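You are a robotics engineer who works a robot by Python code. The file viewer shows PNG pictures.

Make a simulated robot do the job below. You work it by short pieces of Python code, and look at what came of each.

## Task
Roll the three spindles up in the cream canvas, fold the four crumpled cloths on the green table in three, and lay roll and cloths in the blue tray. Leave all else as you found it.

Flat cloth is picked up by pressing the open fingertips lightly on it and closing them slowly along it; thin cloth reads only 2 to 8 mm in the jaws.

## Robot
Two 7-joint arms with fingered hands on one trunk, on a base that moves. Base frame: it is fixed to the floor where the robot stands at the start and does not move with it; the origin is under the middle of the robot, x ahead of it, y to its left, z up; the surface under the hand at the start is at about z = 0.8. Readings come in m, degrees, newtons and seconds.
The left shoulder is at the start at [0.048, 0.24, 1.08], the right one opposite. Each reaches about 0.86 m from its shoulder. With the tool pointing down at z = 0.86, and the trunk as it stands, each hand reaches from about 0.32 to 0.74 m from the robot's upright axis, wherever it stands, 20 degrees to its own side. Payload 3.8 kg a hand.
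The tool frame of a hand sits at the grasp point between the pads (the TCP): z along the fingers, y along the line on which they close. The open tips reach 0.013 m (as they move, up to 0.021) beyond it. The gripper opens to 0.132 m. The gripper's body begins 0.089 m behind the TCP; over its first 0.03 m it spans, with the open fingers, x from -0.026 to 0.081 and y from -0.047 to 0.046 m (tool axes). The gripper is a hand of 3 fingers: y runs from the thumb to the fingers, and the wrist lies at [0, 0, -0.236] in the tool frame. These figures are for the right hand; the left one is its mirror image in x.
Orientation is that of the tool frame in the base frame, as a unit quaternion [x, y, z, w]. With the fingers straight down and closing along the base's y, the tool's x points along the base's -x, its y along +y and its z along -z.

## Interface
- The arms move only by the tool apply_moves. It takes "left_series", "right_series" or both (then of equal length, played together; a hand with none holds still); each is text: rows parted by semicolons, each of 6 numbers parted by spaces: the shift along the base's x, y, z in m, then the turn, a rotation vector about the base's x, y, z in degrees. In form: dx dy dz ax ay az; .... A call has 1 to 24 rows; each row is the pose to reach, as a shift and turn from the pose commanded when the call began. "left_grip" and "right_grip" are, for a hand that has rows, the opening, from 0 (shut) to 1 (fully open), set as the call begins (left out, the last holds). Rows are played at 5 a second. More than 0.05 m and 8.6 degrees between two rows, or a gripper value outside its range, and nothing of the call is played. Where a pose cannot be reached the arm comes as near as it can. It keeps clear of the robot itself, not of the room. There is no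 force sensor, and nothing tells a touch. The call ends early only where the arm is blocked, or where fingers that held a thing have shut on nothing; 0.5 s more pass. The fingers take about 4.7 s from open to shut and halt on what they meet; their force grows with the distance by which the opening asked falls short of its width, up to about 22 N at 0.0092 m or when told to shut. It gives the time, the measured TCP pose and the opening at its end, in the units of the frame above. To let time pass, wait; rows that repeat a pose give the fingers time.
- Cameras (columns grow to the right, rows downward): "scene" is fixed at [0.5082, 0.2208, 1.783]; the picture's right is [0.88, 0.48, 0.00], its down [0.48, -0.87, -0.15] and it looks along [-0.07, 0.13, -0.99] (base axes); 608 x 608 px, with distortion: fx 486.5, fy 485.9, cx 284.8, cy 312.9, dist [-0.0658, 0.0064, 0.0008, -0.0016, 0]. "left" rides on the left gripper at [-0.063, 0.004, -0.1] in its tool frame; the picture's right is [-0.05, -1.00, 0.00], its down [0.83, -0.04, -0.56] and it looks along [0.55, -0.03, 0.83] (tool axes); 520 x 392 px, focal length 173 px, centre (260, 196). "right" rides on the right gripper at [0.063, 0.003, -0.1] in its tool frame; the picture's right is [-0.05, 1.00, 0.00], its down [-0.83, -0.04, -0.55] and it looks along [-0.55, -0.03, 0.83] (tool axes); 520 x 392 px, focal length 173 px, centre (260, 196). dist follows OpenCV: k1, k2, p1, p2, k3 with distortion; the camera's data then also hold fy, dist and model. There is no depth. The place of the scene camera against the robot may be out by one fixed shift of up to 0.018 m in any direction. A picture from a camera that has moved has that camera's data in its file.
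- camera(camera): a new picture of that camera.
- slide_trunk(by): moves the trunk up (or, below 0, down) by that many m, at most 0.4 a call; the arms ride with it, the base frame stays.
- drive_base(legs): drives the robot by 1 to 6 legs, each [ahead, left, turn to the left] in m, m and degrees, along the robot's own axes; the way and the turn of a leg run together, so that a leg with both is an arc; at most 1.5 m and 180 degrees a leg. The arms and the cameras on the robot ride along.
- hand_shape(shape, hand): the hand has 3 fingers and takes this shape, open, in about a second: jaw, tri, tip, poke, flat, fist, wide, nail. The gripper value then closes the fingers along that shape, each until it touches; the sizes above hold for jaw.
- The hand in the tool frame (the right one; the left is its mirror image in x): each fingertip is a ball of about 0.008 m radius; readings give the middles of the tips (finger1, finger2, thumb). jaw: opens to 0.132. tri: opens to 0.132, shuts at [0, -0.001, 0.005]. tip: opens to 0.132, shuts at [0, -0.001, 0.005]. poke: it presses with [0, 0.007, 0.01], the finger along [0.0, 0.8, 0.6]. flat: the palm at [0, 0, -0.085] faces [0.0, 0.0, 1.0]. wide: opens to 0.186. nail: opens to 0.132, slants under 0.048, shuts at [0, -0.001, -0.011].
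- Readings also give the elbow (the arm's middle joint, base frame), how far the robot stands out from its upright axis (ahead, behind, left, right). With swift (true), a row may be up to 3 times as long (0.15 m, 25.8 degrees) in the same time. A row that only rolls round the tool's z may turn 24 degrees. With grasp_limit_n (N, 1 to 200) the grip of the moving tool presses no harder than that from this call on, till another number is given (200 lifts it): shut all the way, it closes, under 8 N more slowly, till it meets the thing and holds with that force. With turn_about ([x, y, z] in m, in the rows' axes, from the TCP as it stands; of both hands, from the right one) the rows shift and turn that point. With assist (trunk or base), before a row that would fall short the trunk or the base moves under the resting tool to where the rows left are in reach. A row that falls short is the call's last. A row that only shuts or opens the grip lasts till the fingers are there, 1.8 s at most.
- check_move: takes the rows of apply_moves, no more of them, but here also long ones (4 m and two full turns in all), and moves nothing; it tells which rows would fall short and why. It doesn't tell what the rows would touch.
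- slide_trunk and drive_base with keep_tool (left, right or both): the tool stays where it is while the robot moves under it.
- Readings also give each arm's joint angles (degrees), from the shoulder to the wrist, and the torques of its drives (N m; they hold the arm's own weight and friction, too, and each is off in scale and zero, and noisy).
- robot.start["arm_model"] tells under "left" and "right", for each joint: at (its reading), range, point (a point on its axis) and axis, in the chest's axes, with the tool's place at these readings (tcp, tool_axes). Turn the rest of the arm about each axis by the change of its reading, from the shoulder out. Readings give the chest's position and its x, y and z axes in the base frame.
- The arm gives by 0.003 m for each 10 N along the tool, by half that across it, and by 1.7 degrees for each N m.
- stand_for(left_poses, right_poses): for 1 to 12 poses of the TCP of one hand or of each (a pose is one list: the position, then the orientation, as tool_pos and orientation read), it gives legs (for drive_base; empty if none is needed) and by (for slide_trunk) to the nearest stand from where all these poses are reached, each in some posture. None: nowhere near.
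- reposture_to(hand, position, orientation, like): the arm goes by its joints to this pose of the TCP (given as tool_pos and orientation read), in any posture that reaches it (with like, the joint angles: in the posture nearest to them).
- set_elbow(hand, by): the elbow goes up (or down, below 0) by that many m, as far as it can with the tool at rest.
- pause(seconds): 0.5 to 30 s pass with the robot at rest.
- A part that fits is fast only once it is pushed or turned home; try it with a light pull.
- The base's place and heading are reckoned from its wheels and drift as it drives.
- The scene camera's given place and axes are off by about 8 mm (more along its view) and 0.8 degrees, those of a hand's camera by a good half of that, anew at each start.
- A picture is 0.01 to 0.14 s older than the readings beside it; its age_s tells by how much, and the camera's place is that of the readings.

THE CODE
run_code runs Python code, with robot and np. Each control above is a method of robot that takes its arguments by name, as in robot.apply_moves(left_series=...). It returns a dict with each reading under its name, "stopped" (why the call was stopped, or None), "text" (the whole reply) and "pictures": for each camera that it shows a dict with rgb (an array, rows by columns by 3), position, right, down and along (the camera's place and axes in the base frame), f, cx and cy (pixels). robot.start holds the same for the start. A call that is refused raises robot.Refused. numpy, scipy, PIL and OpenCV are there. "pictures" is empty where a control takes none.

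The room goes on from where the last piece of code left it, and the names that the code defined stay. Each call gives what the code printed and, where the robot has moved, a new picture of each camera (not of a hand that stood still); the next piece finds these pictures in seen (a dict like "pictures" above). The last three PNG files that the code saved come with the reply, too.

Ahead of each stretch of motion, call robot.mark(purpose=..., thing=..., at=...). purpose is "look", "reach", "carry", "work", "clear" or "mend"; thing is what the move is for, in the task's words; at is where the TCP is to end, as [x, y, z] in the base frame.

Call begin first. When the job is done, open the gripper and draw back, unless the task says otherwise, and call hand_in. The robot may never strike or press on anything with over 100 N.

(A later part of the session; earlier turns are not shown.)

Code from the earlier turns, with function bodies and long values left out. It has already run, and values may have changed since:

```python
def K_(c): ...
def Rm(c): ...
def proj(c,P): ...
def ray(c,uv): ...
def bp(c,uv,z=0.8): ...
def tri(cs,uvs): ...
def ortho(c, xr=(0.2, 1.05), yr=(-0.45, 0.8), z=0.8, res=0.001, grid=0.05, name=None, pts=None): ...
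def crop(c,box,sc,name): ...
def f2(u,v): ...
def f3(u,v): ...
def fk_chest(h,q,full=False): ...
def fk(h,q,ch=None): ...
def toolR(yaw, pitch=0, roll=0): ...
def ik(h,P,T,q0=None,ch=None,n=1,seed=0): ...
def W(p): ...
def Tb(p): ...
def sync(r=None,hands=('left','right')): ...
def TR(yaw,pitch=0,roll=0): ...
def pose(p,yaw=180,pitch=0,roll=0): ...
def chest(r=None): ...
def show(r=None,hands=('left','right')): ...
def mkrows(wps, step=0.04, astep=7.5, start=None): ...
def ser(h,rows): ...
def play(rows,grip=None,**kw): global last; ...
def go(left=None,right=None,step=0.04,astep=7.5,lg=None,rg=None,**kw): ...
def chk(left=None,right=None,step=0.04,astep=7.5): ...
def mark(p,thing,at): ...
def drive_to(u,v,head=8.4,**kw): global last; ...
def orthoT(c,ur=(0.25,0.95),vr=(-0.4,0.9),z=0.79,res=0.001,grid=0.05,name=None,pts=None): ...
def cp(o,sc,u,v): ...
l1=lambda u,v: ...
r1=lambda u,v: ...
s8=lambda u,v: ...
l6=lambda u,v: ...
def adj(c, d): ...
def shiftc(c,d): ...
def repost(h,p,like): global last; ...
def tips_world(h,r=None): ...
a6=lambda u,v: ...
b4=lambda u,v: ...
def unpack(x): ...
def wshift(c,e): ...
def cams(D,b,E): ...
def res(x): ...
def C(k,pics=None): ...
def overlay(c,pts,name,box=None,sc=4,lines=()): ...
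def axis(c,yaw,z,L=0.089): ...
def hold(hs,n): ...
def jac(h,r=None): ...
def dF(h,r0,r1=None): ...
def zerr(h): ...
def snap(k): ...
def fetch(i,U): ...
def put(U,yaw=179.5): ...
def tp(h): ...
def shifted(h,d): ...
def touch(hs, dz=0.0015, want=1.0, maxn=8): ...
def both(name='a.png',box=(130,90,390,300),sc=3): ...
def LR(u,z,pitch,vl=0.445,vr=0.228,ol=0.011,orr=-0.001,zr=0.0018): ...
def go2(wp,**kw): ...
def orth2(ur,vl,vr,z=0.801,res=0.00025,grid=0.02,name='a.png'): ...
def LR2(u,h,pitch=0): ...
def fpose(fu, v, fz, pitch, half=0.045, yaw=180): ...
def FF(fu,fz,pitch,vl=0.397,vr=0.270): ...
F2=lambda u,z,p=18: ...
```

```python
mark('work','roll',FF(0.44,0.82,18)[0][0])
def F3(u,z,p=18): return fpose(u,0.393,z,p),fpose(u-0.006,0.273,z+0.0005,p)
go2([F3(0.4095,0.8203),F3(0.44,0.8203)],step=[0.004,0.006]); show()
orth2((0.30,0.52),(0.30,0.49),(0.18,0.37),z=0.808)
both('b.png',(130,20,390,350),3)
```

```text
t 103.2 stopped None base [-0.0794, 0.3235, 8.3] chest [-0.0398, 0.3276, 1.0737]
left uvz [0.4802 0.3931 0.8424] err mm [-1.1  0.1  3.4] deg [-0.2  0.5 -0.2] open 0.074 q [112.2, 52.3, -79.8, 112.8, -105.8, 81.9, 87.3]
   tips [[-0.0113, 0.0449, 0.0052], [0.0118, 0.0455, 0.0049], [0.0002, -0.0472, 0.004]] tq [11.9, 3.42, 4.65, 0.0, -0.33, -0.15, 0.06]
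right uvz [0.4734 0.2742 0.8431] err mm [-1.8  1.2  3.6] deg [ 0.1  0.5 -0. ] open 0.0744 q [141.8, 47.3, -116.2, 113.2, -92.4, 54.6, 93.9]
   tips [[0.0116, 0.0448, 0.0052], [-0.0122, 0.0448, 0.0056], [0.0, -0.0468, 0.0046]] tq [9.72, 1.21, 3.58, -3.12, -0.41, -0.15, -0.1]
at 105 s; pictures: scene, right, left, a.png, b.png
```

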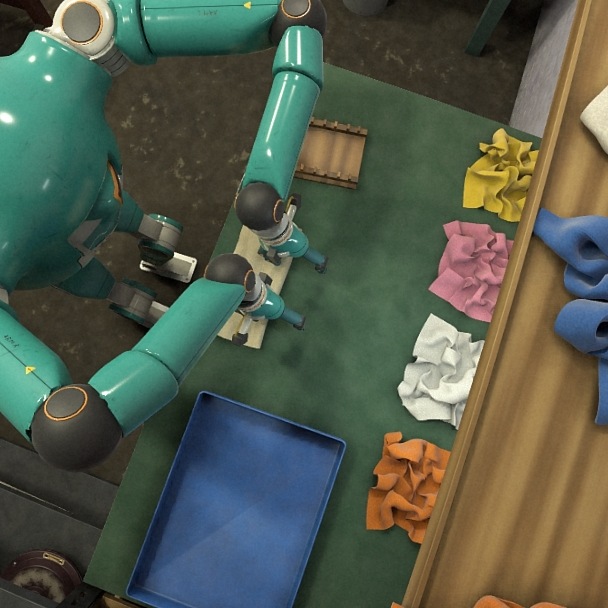

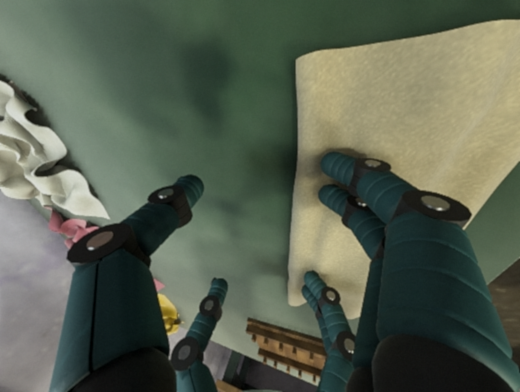

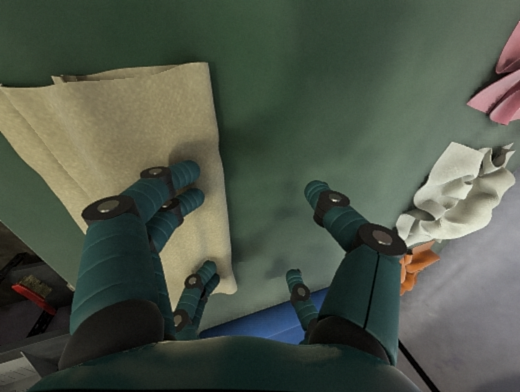

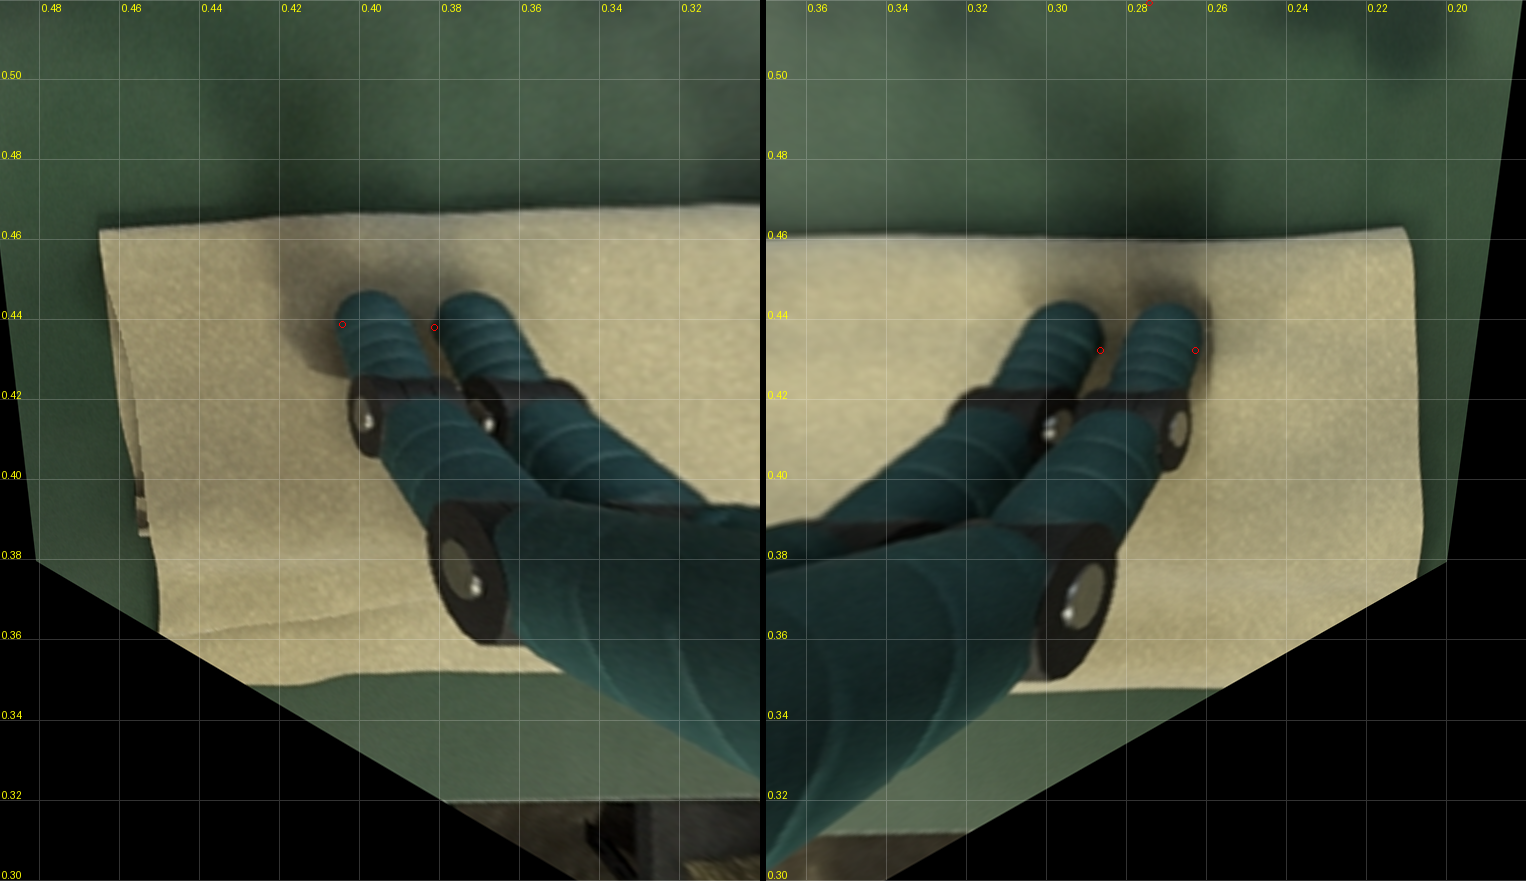

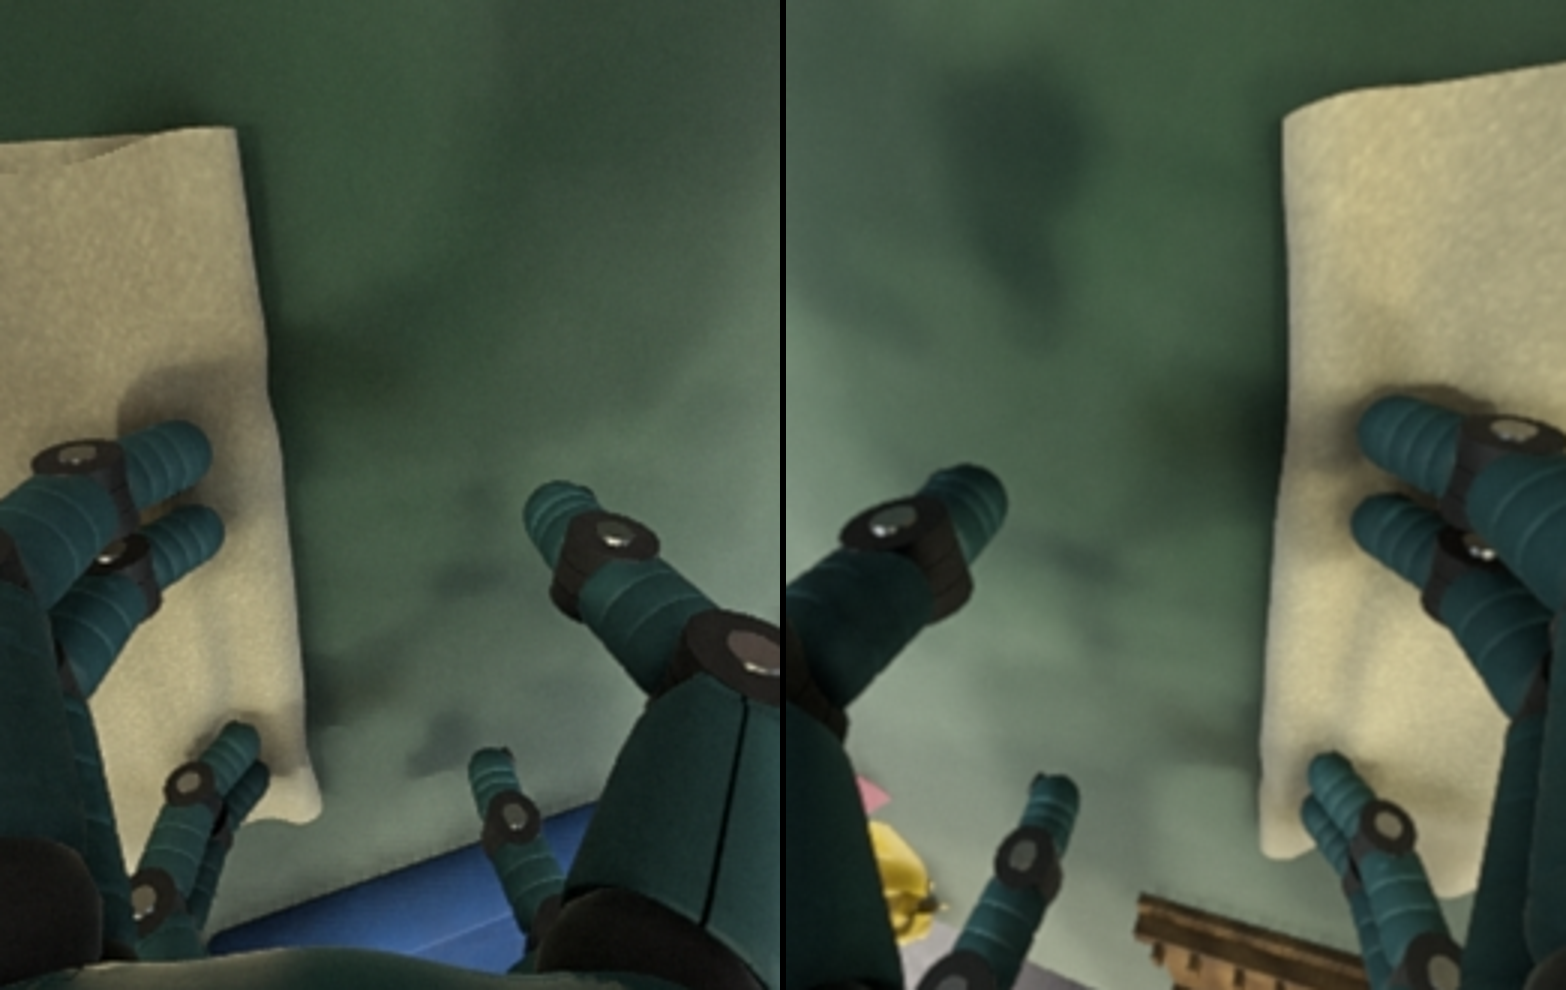

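```python
mark('mend','cream canvas',W([0.368,0.393,0.812]))
def G(u,z,p=0,vl=0.393,vr=0.273): return pose([u,vl,z],180,p),pose([u-0.005,vr,z+0.0017],180,p)
go2([F3(0.438,0.838),G(0.41,0.862,8),G(0.368,0.845),G(0.368,0.826)],step=[0.009,0.013,0.013,0.008],astep=4,lg=0.15,rg=0.15); show()
orth2((0.31,0.49),(0.30,0.49),(0.18,0.37),z=0.802,grid=0.01)
```

```text
t 107.9 stopped None base [-0.0794, 0.3235, 8.3] chest [-0.0389, 0.3278, 1.0742]
left uvz [0.3677 0.3937 0.8261] err mm [-0.3  0.7  0.1] deg [ 0.2 -0.  -0.1] open 0.0204 q [109.6, 52.5, -77.7, 121.3, -90.6, 84.8, 93.0]
   tips [[-0.0125, 0.0181, 0.0047], [0.0118, 0.0181, 0.0055], [-0.0011, -0.019, 0.0042]] tq [13.25, 3.32, 6.12, 0.19, -0.06, -0.09, 0.06]
right uvz [0.3628 0.2741 0.8277] err mm [-0.2  1.1  0. ] deg [-0.2  0.1  0. ] open 0.0207 q [140.5, 48.4, -113.3, 121.1, -76.5, 56.0, 91.1]
   tips [[0.0121, 0.0183, 0.0047], [-0.012, 0.0178, 0.005], [0.0, -0.0197, 0.0039]] tq [11.89, 2.07, 5.01, -2.32, -0.24, 0.0, 0.02]
at 108 s; pictures: scene, right, left, a.png
```

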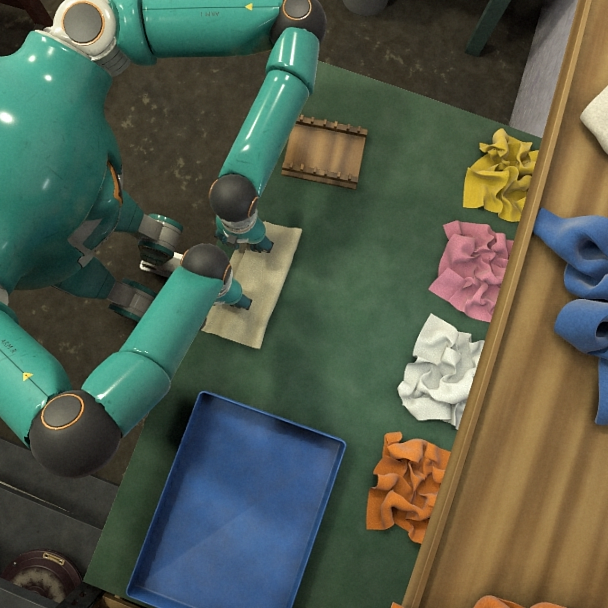

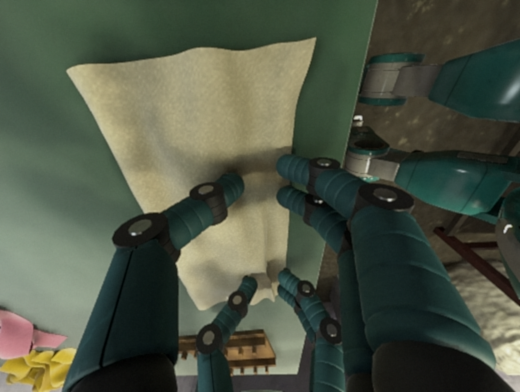

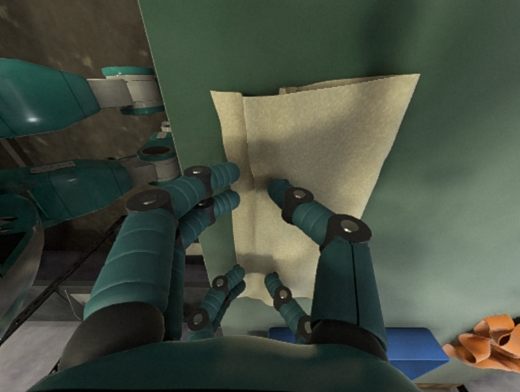

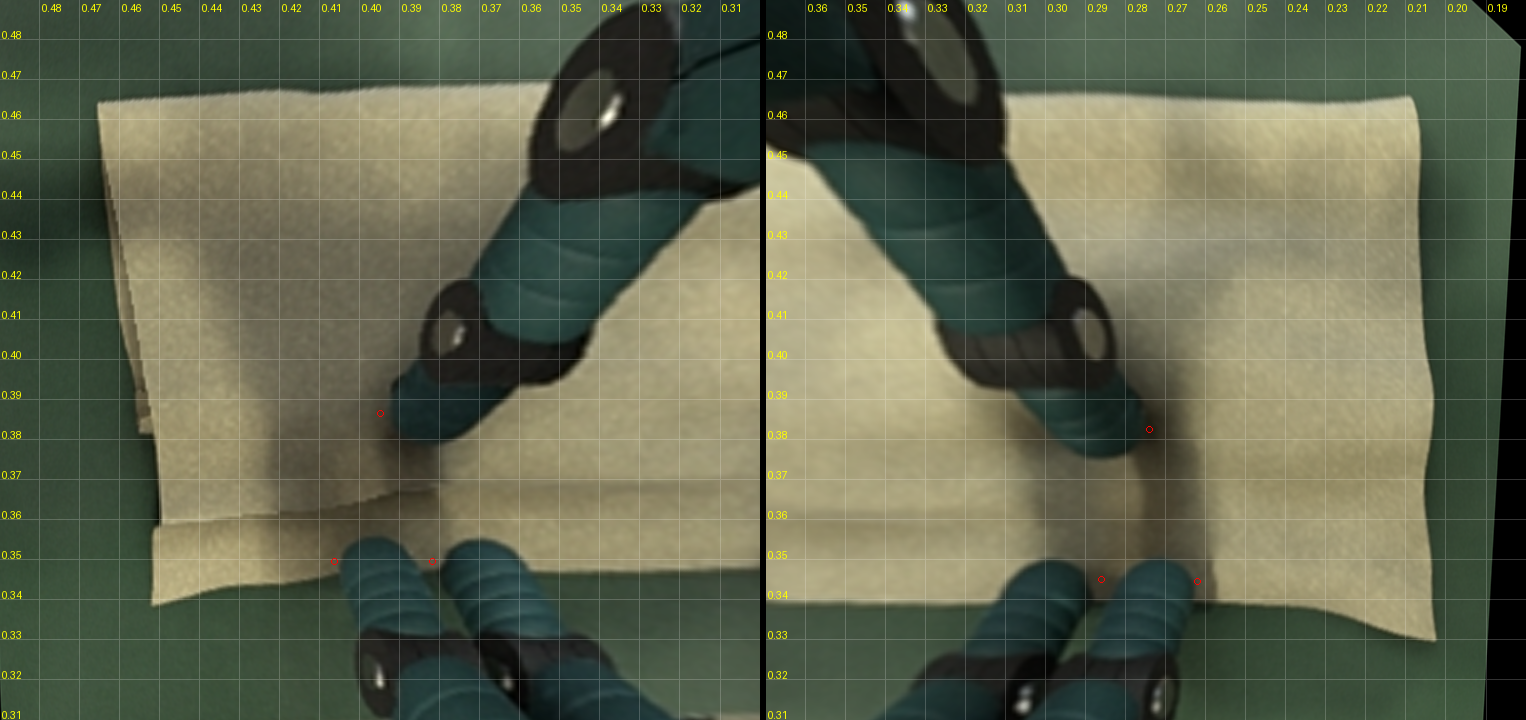

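```python
mark('mend','cream canvas',W([0.368,0.393,0.812]))
go(left=[pose([0.367,0.393,0.8135],180,0.7)],right=[pose([0.3605,0.273,0.8152],180,0.7)],step=0.006); print(zerr('left'),zerr('right'))
touch(['left','right'],want=1.8)
rows={h:[shifted(h,[d,0,0]) for d in (0.001,0.003,0.005,0.006,0.006,0.006)] for h in('left','right')}
play(rows,{'left':0,'right':0},grasp_limit_n=16); show()
both('a.png',(195,135,325,245),6)
both('b.png',(180,230,340,340),5)
```

```text
0.8000000000000229 0.9000000000000119
{'left': (np.float64(0.812), np.float64(2.2)), 'right': (np.float64(0.8137), np.float64(2.6))}
t 111.4 stopped None base [-0.0793, 0.3235, 8.3] chest [-0.0388, 0.3276, 1.0743]
left uvz [0.3743 0.3927 0.8142] err mm [ 1.3 -0.3  2.2] deg [-0.1 -0.2  0. ] open 0.0 q [108.4, 52.1, -78.4, 120.6, -93.1, 83.8, 92.7]
   tips [[-0.0121, 0.0024, 0.0046], [0.0122, 0.0019, 0.0041], [0.0002, -0.0077, 0.0038]] tq [10.97, 2.69, 4.0, 0.71, 0.52, 0.24, 0.08]
right uvz [0.3663 0.2744 0.8146] err mm [-0.2  1.4  0.9] deg [ 0.   0.1 -0. ] open 0.0022 q [139.1, 47.6, -114.1, 120.9, -79.3, 54.6, 92.5]
   tips [[0.0132, 0.0006, 0.0044], [-0.0119, 0.0025, 0.0032], [0.0003, -0.0098, 0.0021]] tq [11.12, 2.18, 4.02, -2.11, -0.26, 0.44, 0.0]
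at 112 s; pictures: scene, right, left, a.png, b.png
```

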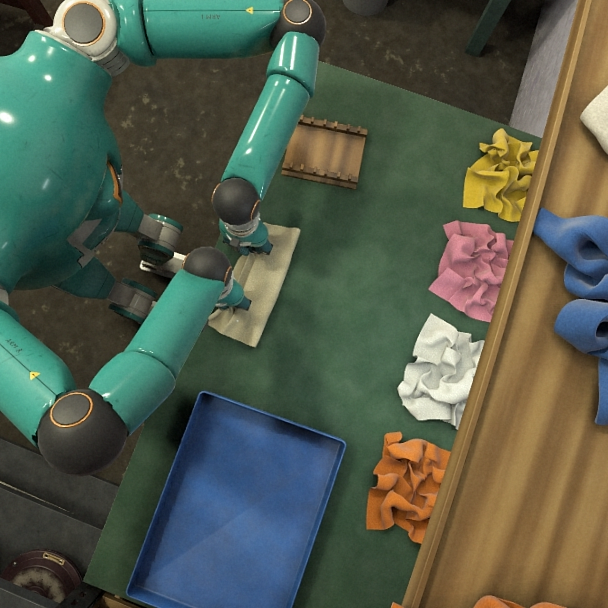

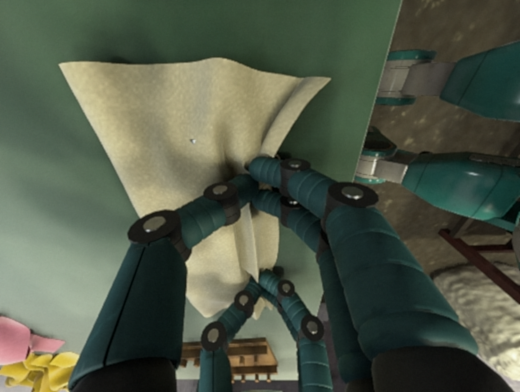

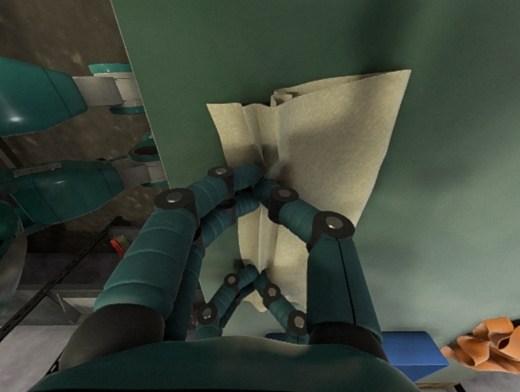

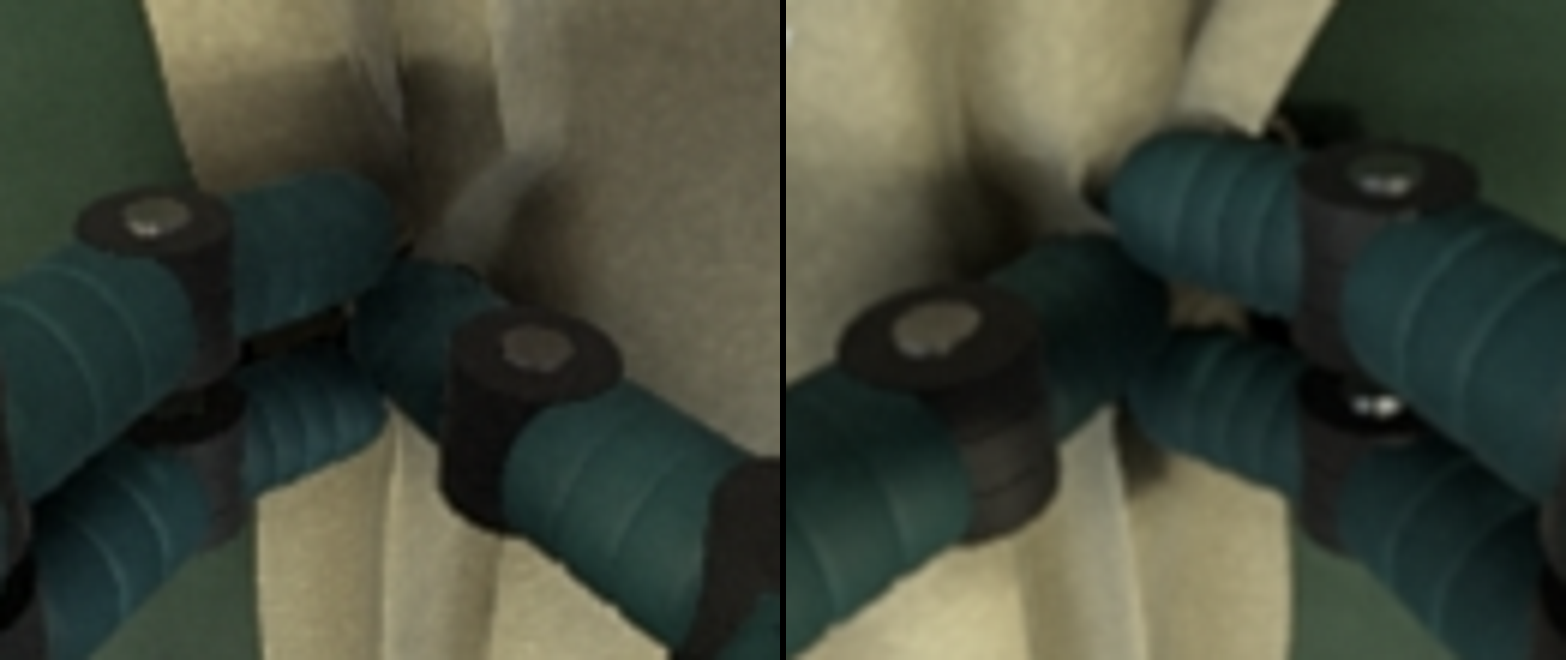

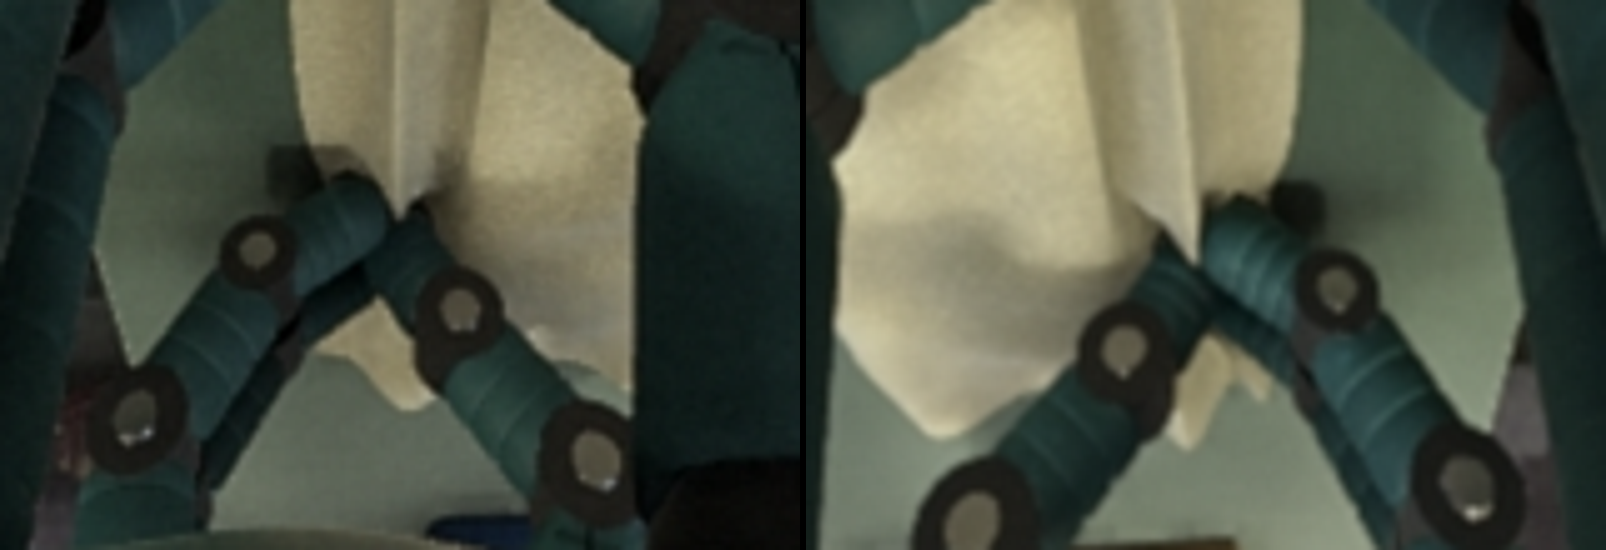

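```python
def G(u,h,p=0,vl=0.392,vr=0.274): return pose([u,vl,0.805+h],180,p),pose([u-0.007,vr,0.8067+h],180,p)
mark('mend','cream canvas',G(0.45,0.112)[0][0])
go2([G(0.376,0.025),G(0.385,0.055),G(0.415,0.092),G(0.45,0.108)],step=0.011); show()
both('b.png',(110,30,410,350),2)
_=orthoT(snap('scene'),(0.28,0.56),(0.15,0.52),z=0.812,res=0.0004,grid=0.02,name='o.png')
```

```text
t 114.6 stopped None base [-0.0794, 0.3235, 8.3] chest [-0.0386, 0.3275, 1.0737]
left uvz [0.4492 0.3923 0.9126] err mm [-0.8  0.3 -0.4] deg [-0.1 -0.2 -0. ] open 0.0 q [117.6, 52.0, -72.6, 103.0, -81.0, 92.3, 77.5]
   tips [[-0.0121, 0.0024, 0.0046], [0.0122, 0.0019, 0.0041], [0.0002, -0.0077, 0.0038]] tq [15.22, 4.63, 6.56, -0.52, -0.07, 0.31, 0.11]
right uvz [0.4429 0.2748 0.9146] err mm [-0.1  0.8 -0.1] deg [-0.1 -0.2  0.1] open 0.0019 q [143.9, 51.0, -107.4, 103.5, -63.1, 69.2, 71.5]
   tips [[0.0132, 0.0006, 0.0044], [-0.0126, 0.002, 0.0028], [-0.0004, -0.0094, 0.0022]] tq [13.34, 2.71, 5.44, -3.58, -0.15, 0.28, -0.08]
at 115 s; pictures: scene, right, left, b.png, o.png
```

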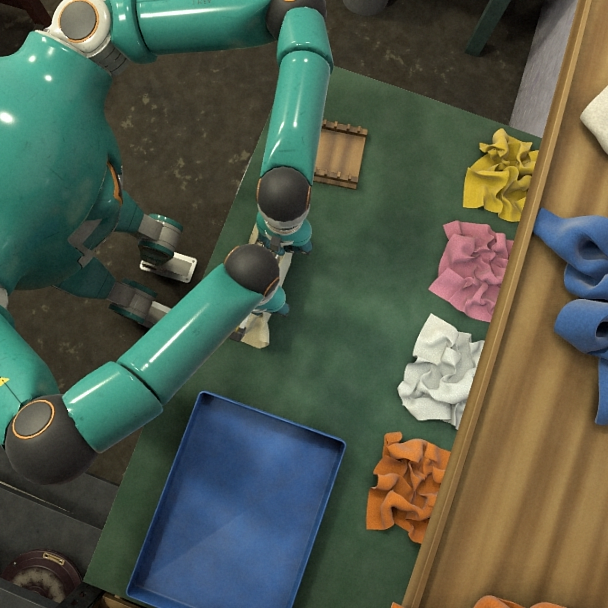

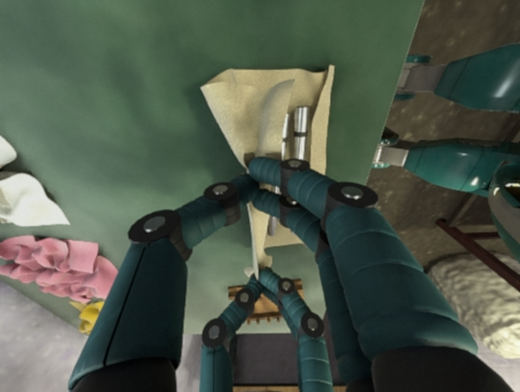

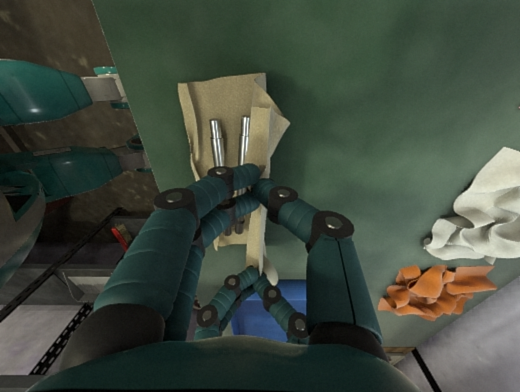

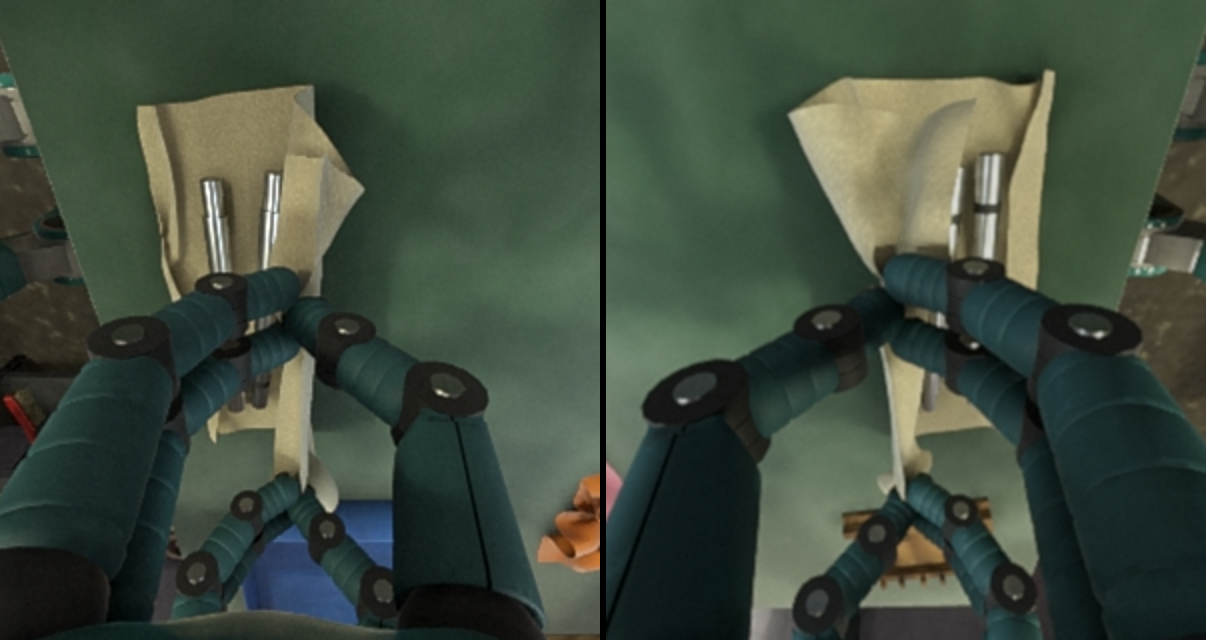

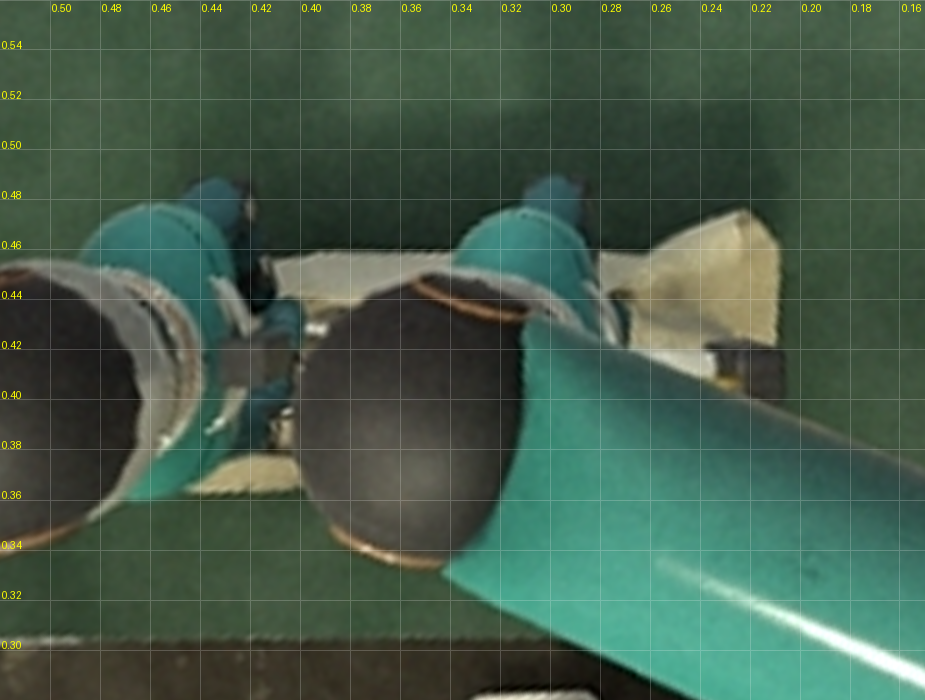

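```python
mark('mend','cream canvas',G(0.552,0.012)[0][0])
go2([G(0.49,0.098),G(0.527,0.062),G(0.547,0.028),G(0.552,0.012)],step=[0.016,0.016,0.014,0.008])
mark('clear','cream canvas',W([0.38,0.44,0.86]))
wp=[G(0.553,0.012),G(0.555,0.013),G(0.557,0.015),G(0.558,0.02),G(0.557,0.034)]
rows={'left':[w[0] for w in wp],'right':[w[1] for w in wp]}
r2=mkrows({'left':[pose([0.53,0.40,0.868]),pose([0.42,0.435,0.872]),pose([0.382,0.442,0.865])],'right':[pose([0.523,0.266,0.87]),pose([0.413,0.235,0.874]),pose([0.376,0.229,0.867])]},step=0.03,start={h:rows[h][-1] for h in rows})
play({h:rows[h]+r2[h] for h in rows},{'left':0.25,'right':0.25}); show()
both('b.png',(110,30,450,350),2)
_=orthoT(snap('scene'),(0.3,0.64),(0.15,0.52),z=0.806,res=0.0004,grid=0.02,name='o.png')
orth2((0.32,0.50),(0.30,0.49),(0.18,0.37),z=0.808,grid=0.02)
```

```text
t 120.9 stopped None base [-0.0794, 0.3235, 8.3] chest [-0.0387, 0.3276, 1.0745]
left uvz [0.382  0.4427 0.8651] err mm [-0.   0.7  0.1] deg [ 0.2 -0.   0.1] open 0.0329 q [110.8, 62.4, -73.9, 123.0, -84.8, 87.2, 85.5]
   tips [[-0.0117, 0.0236, 0.006], [0.0112, 0.0254, 0.0049], [-0.0005, -0.0262, 0.0042]] tq [13.16, 2.95, 6.05, -0.53, 0.13, 0.09, 0.01]
right uvz [0.376  0.229  0.8671] err mm [-0.   0.   0.1] deg [-0.2  0.1  0. ] open 0.0337 q [142.9, 59.0, -112.2, 123.0, -72.5, 61.6, 82.3]
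   tips [[0.0115, 0.0236, 0.0048], [-0.0114, 0.024, 0.0052], [-0.0001, -0.0265, 0.0039]] tq [11.25, 0.59, 6.04, -2.78, -0.13, 0.17, -0.09]
at 121 s; pictures: scene, right, left, b.png, o.png, a.png
```

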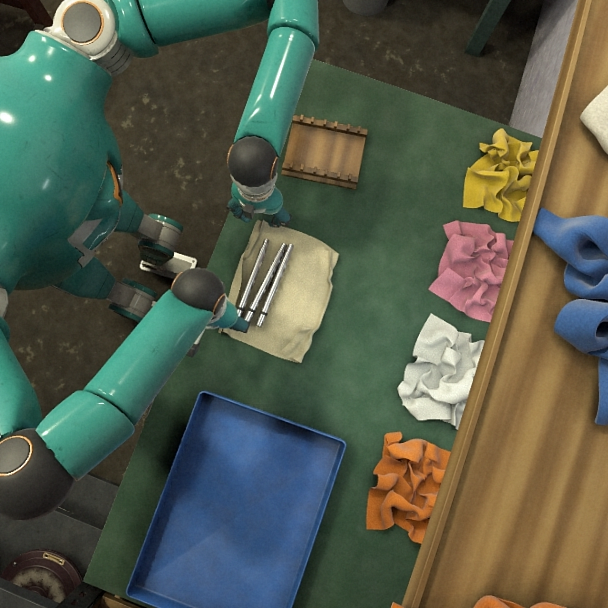

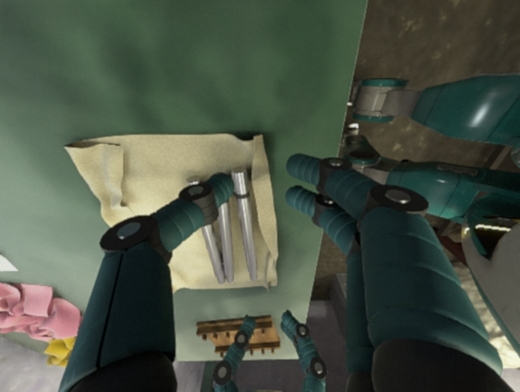

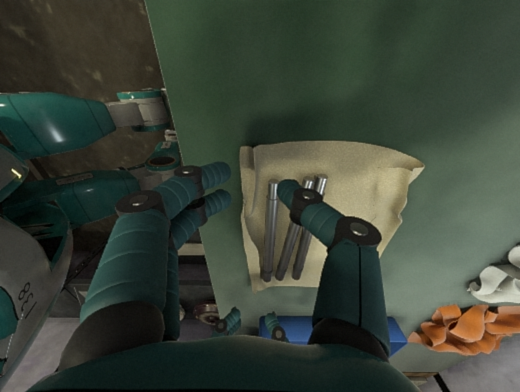

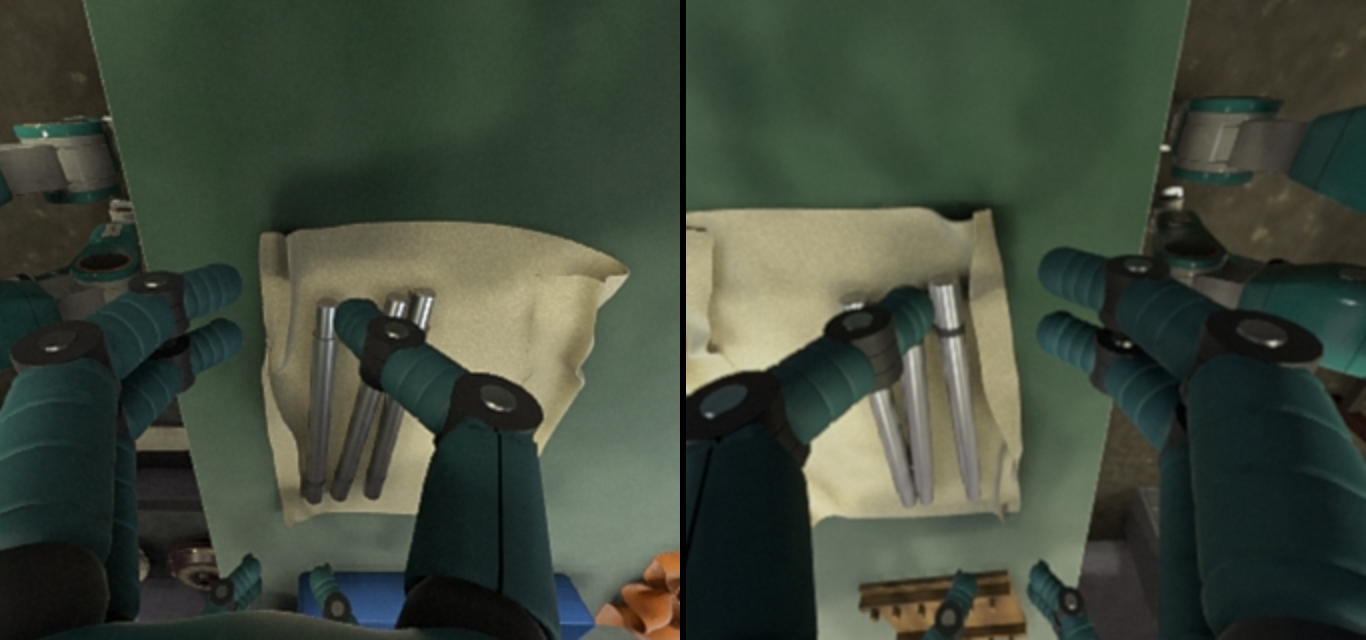

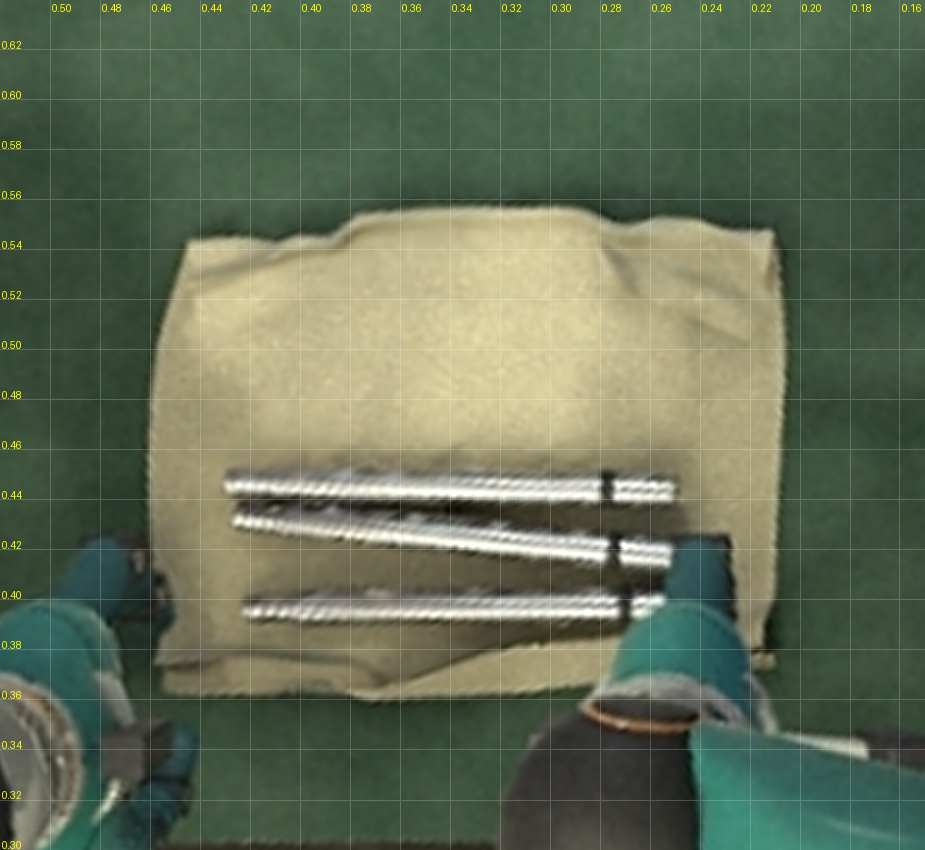

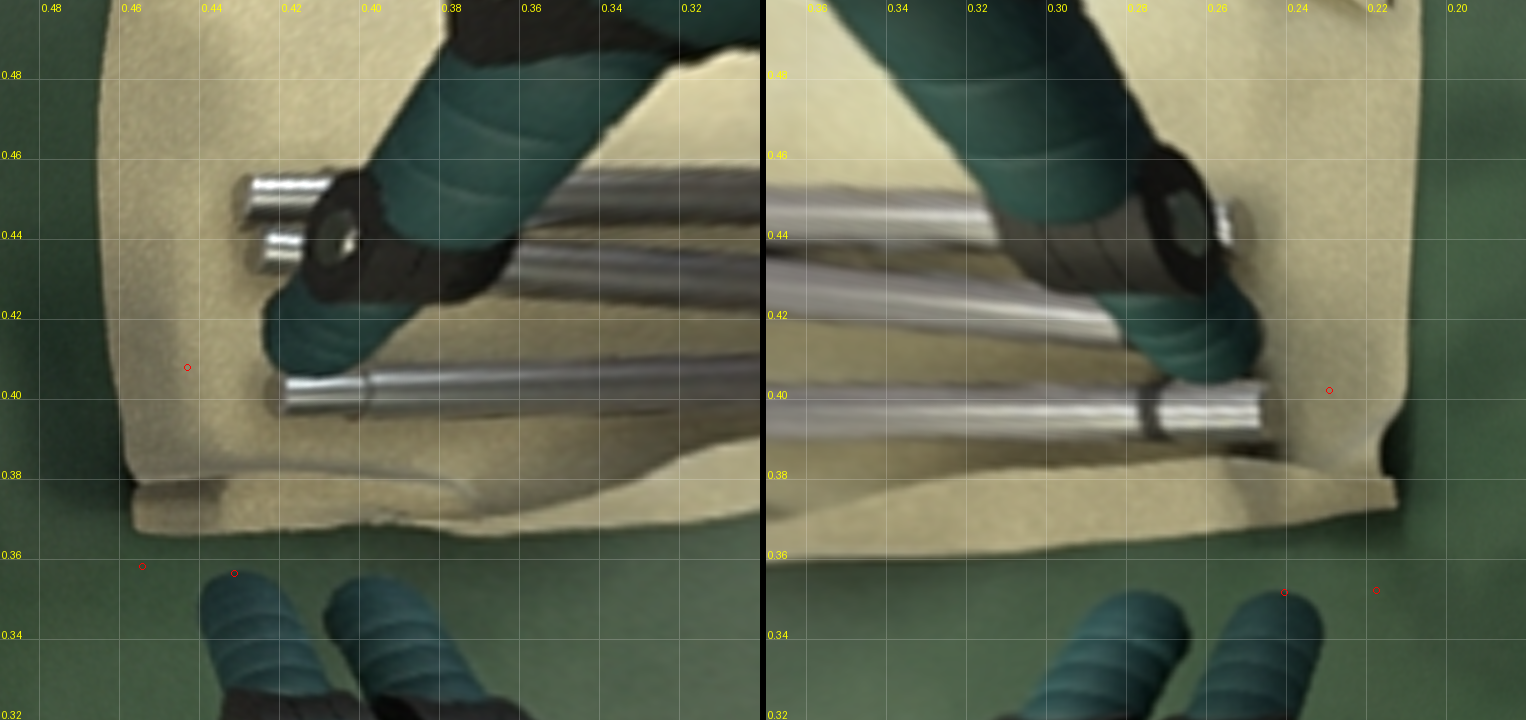

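```python
mark('reach','cream canvas',W([0.379,0.44,0.816]))
go(left=[pose([0.379,0.4405,0.832]),pose([0.379,0.44,0.8158])],right=[pose([0.378,0.229,0.834]),pose([0.378,0.229,0.8174])],step=[0.016,0.008])
play(hold(['left','right'],1),{'left':0,'right':0}); show()
both('a.png',(195,135,325,245),6)
both('b.png',(180,250,340,360),5)
```

```text
t 125.1 stopped None base [-0.0794, 0.3235, 8.3] chest [-0.0389, 0.3277, 1.074]
left uvz [0.3781 0.441  0.8161] err mm [-0.9  1.   0.3] deg [ 0.3 -0.   0. ] open 0.0 q [106.9, 60.5, -78.3, 123.4, -91.5, 83.1, 86.9]
   tips [[-0.0124, -0.0004, 0.0054], [0.0123, 0.0016, 0.0041], [0.0002, 0.0008, 0.0026]] tq [12.47, 3.56, 5.72, 0.2, -0.06, 0.06, 0.06]
right uvz [0.3776 0.2297 0.8179] err mm [-0.4  0.7  0.5] deg [-0.1  0.2  0. ] open 0.0 q [138.5, 55.4, -115.9, 122.3, -79.1, 56.1, 85.5]
   tips [[0.0119, 0.0066, 0.0067], [-0.0116, 0.004, 0.005], [0.0006, -0.0039, 0.0045]] tq [12.0, 1.58, 4.74, -2.37, -0.15, 0.29, -0.07]
at 125 s; pictures: scene, right, left, a.png, b.png
```

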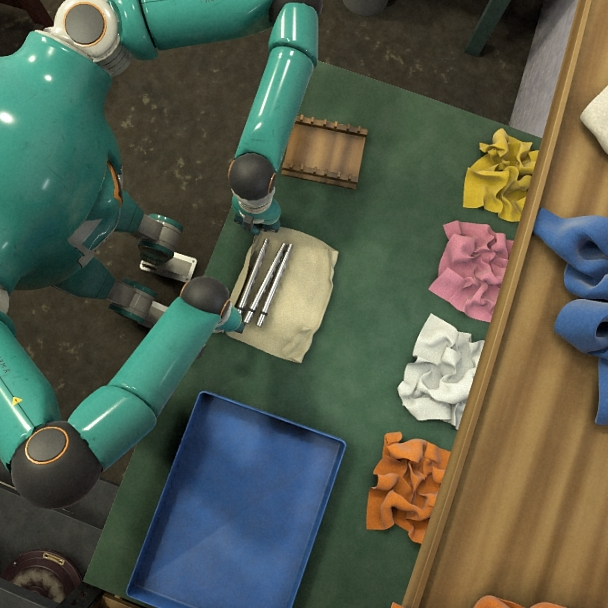

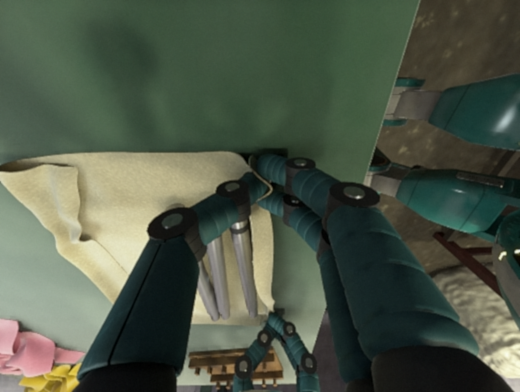

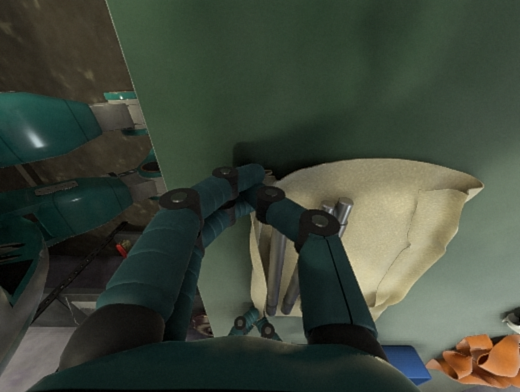

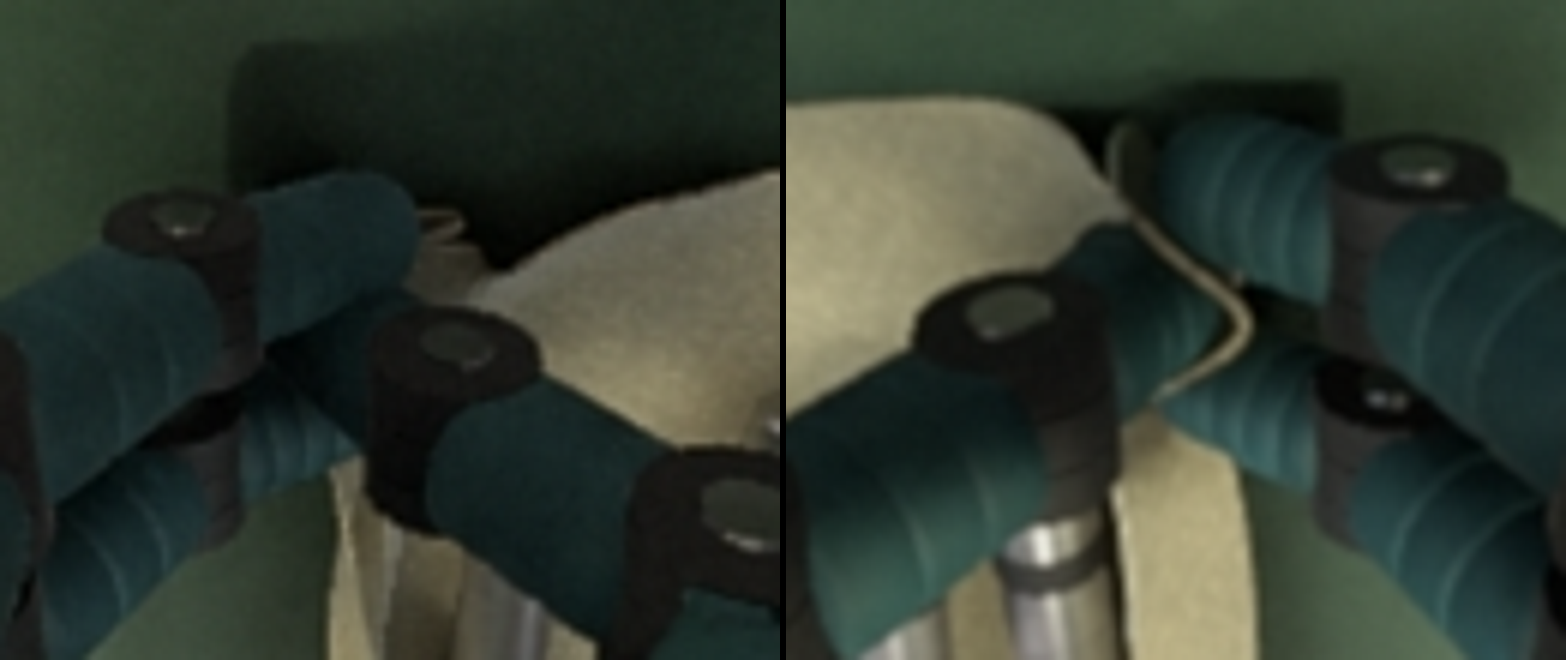

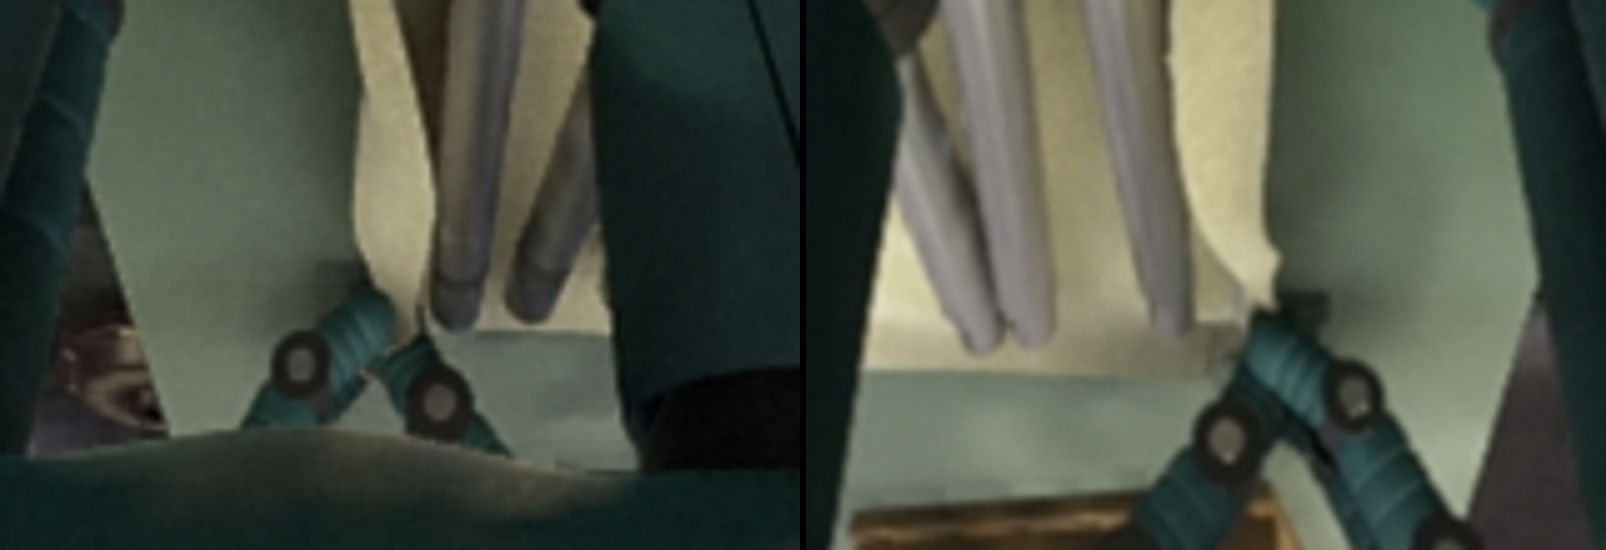

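```python
def G(u,h,p=0,vl=0.4405,vr=0.229): return pose([u,vl,0.805+h],180,p),pose([u-0.003,vr,0.8067+h],180,p)
mark('work','cream canvas',G(0.475,0.028)[0][0])
go2([G(0.384,0.026,-5),G(0.41,0.037,-14),G(0.445,0.037,-25),G(0.474,0.029,-33)],step=0.009); show()
both('b.png',(130,60,420,350),3)
_=orthoT(snap('scene'),(0.3,0.64),(0.15,0.52),z=0.81,res=0.0004,grid=0.02,name='o.png')
```

```text
t 128.2 stopped None base [-0.0794, 0.3235, 8.3] chest [-0.0389, 0.3276, 1.0745]
left uvz [0.474  0.4411 0.8347] err mm [0.  0.6 0.7] deg [-0.2  0.1 -0. ] open 0.0 q [109.5, 40.4, -80.1, 61.5, -63.9, 106.2, 46.6]
   tips [[-0.0122, 0.0029, 0.0043], [0.0116, 0.0033, 0.004], [0.0004, -0.0027, 0.0005]] tq [17.02, 5.17, 5.67, 0.4, 0.43, 0.27, 0.09]
right uvz [0.4705 0.2306 0.8356] err mm [-0.5  1.6 -0.1] deg [ 0.1 -0.1  0.2] open 0.0 q [122.4, 38.9, -106.2, 62.3, -44.7, 94.7, 40.3]
   tips [[0.0123, 0.0055, 0.006], [-0.0116, 0.004, 0.005], [0.0006, -0.0039, 0.0045]] tq [16.51, 5.55, 5.49, -3.28, 0.02, 0.43, -0.05]
at 128 s; pictures: scene, right, left, b.png, o.png
```

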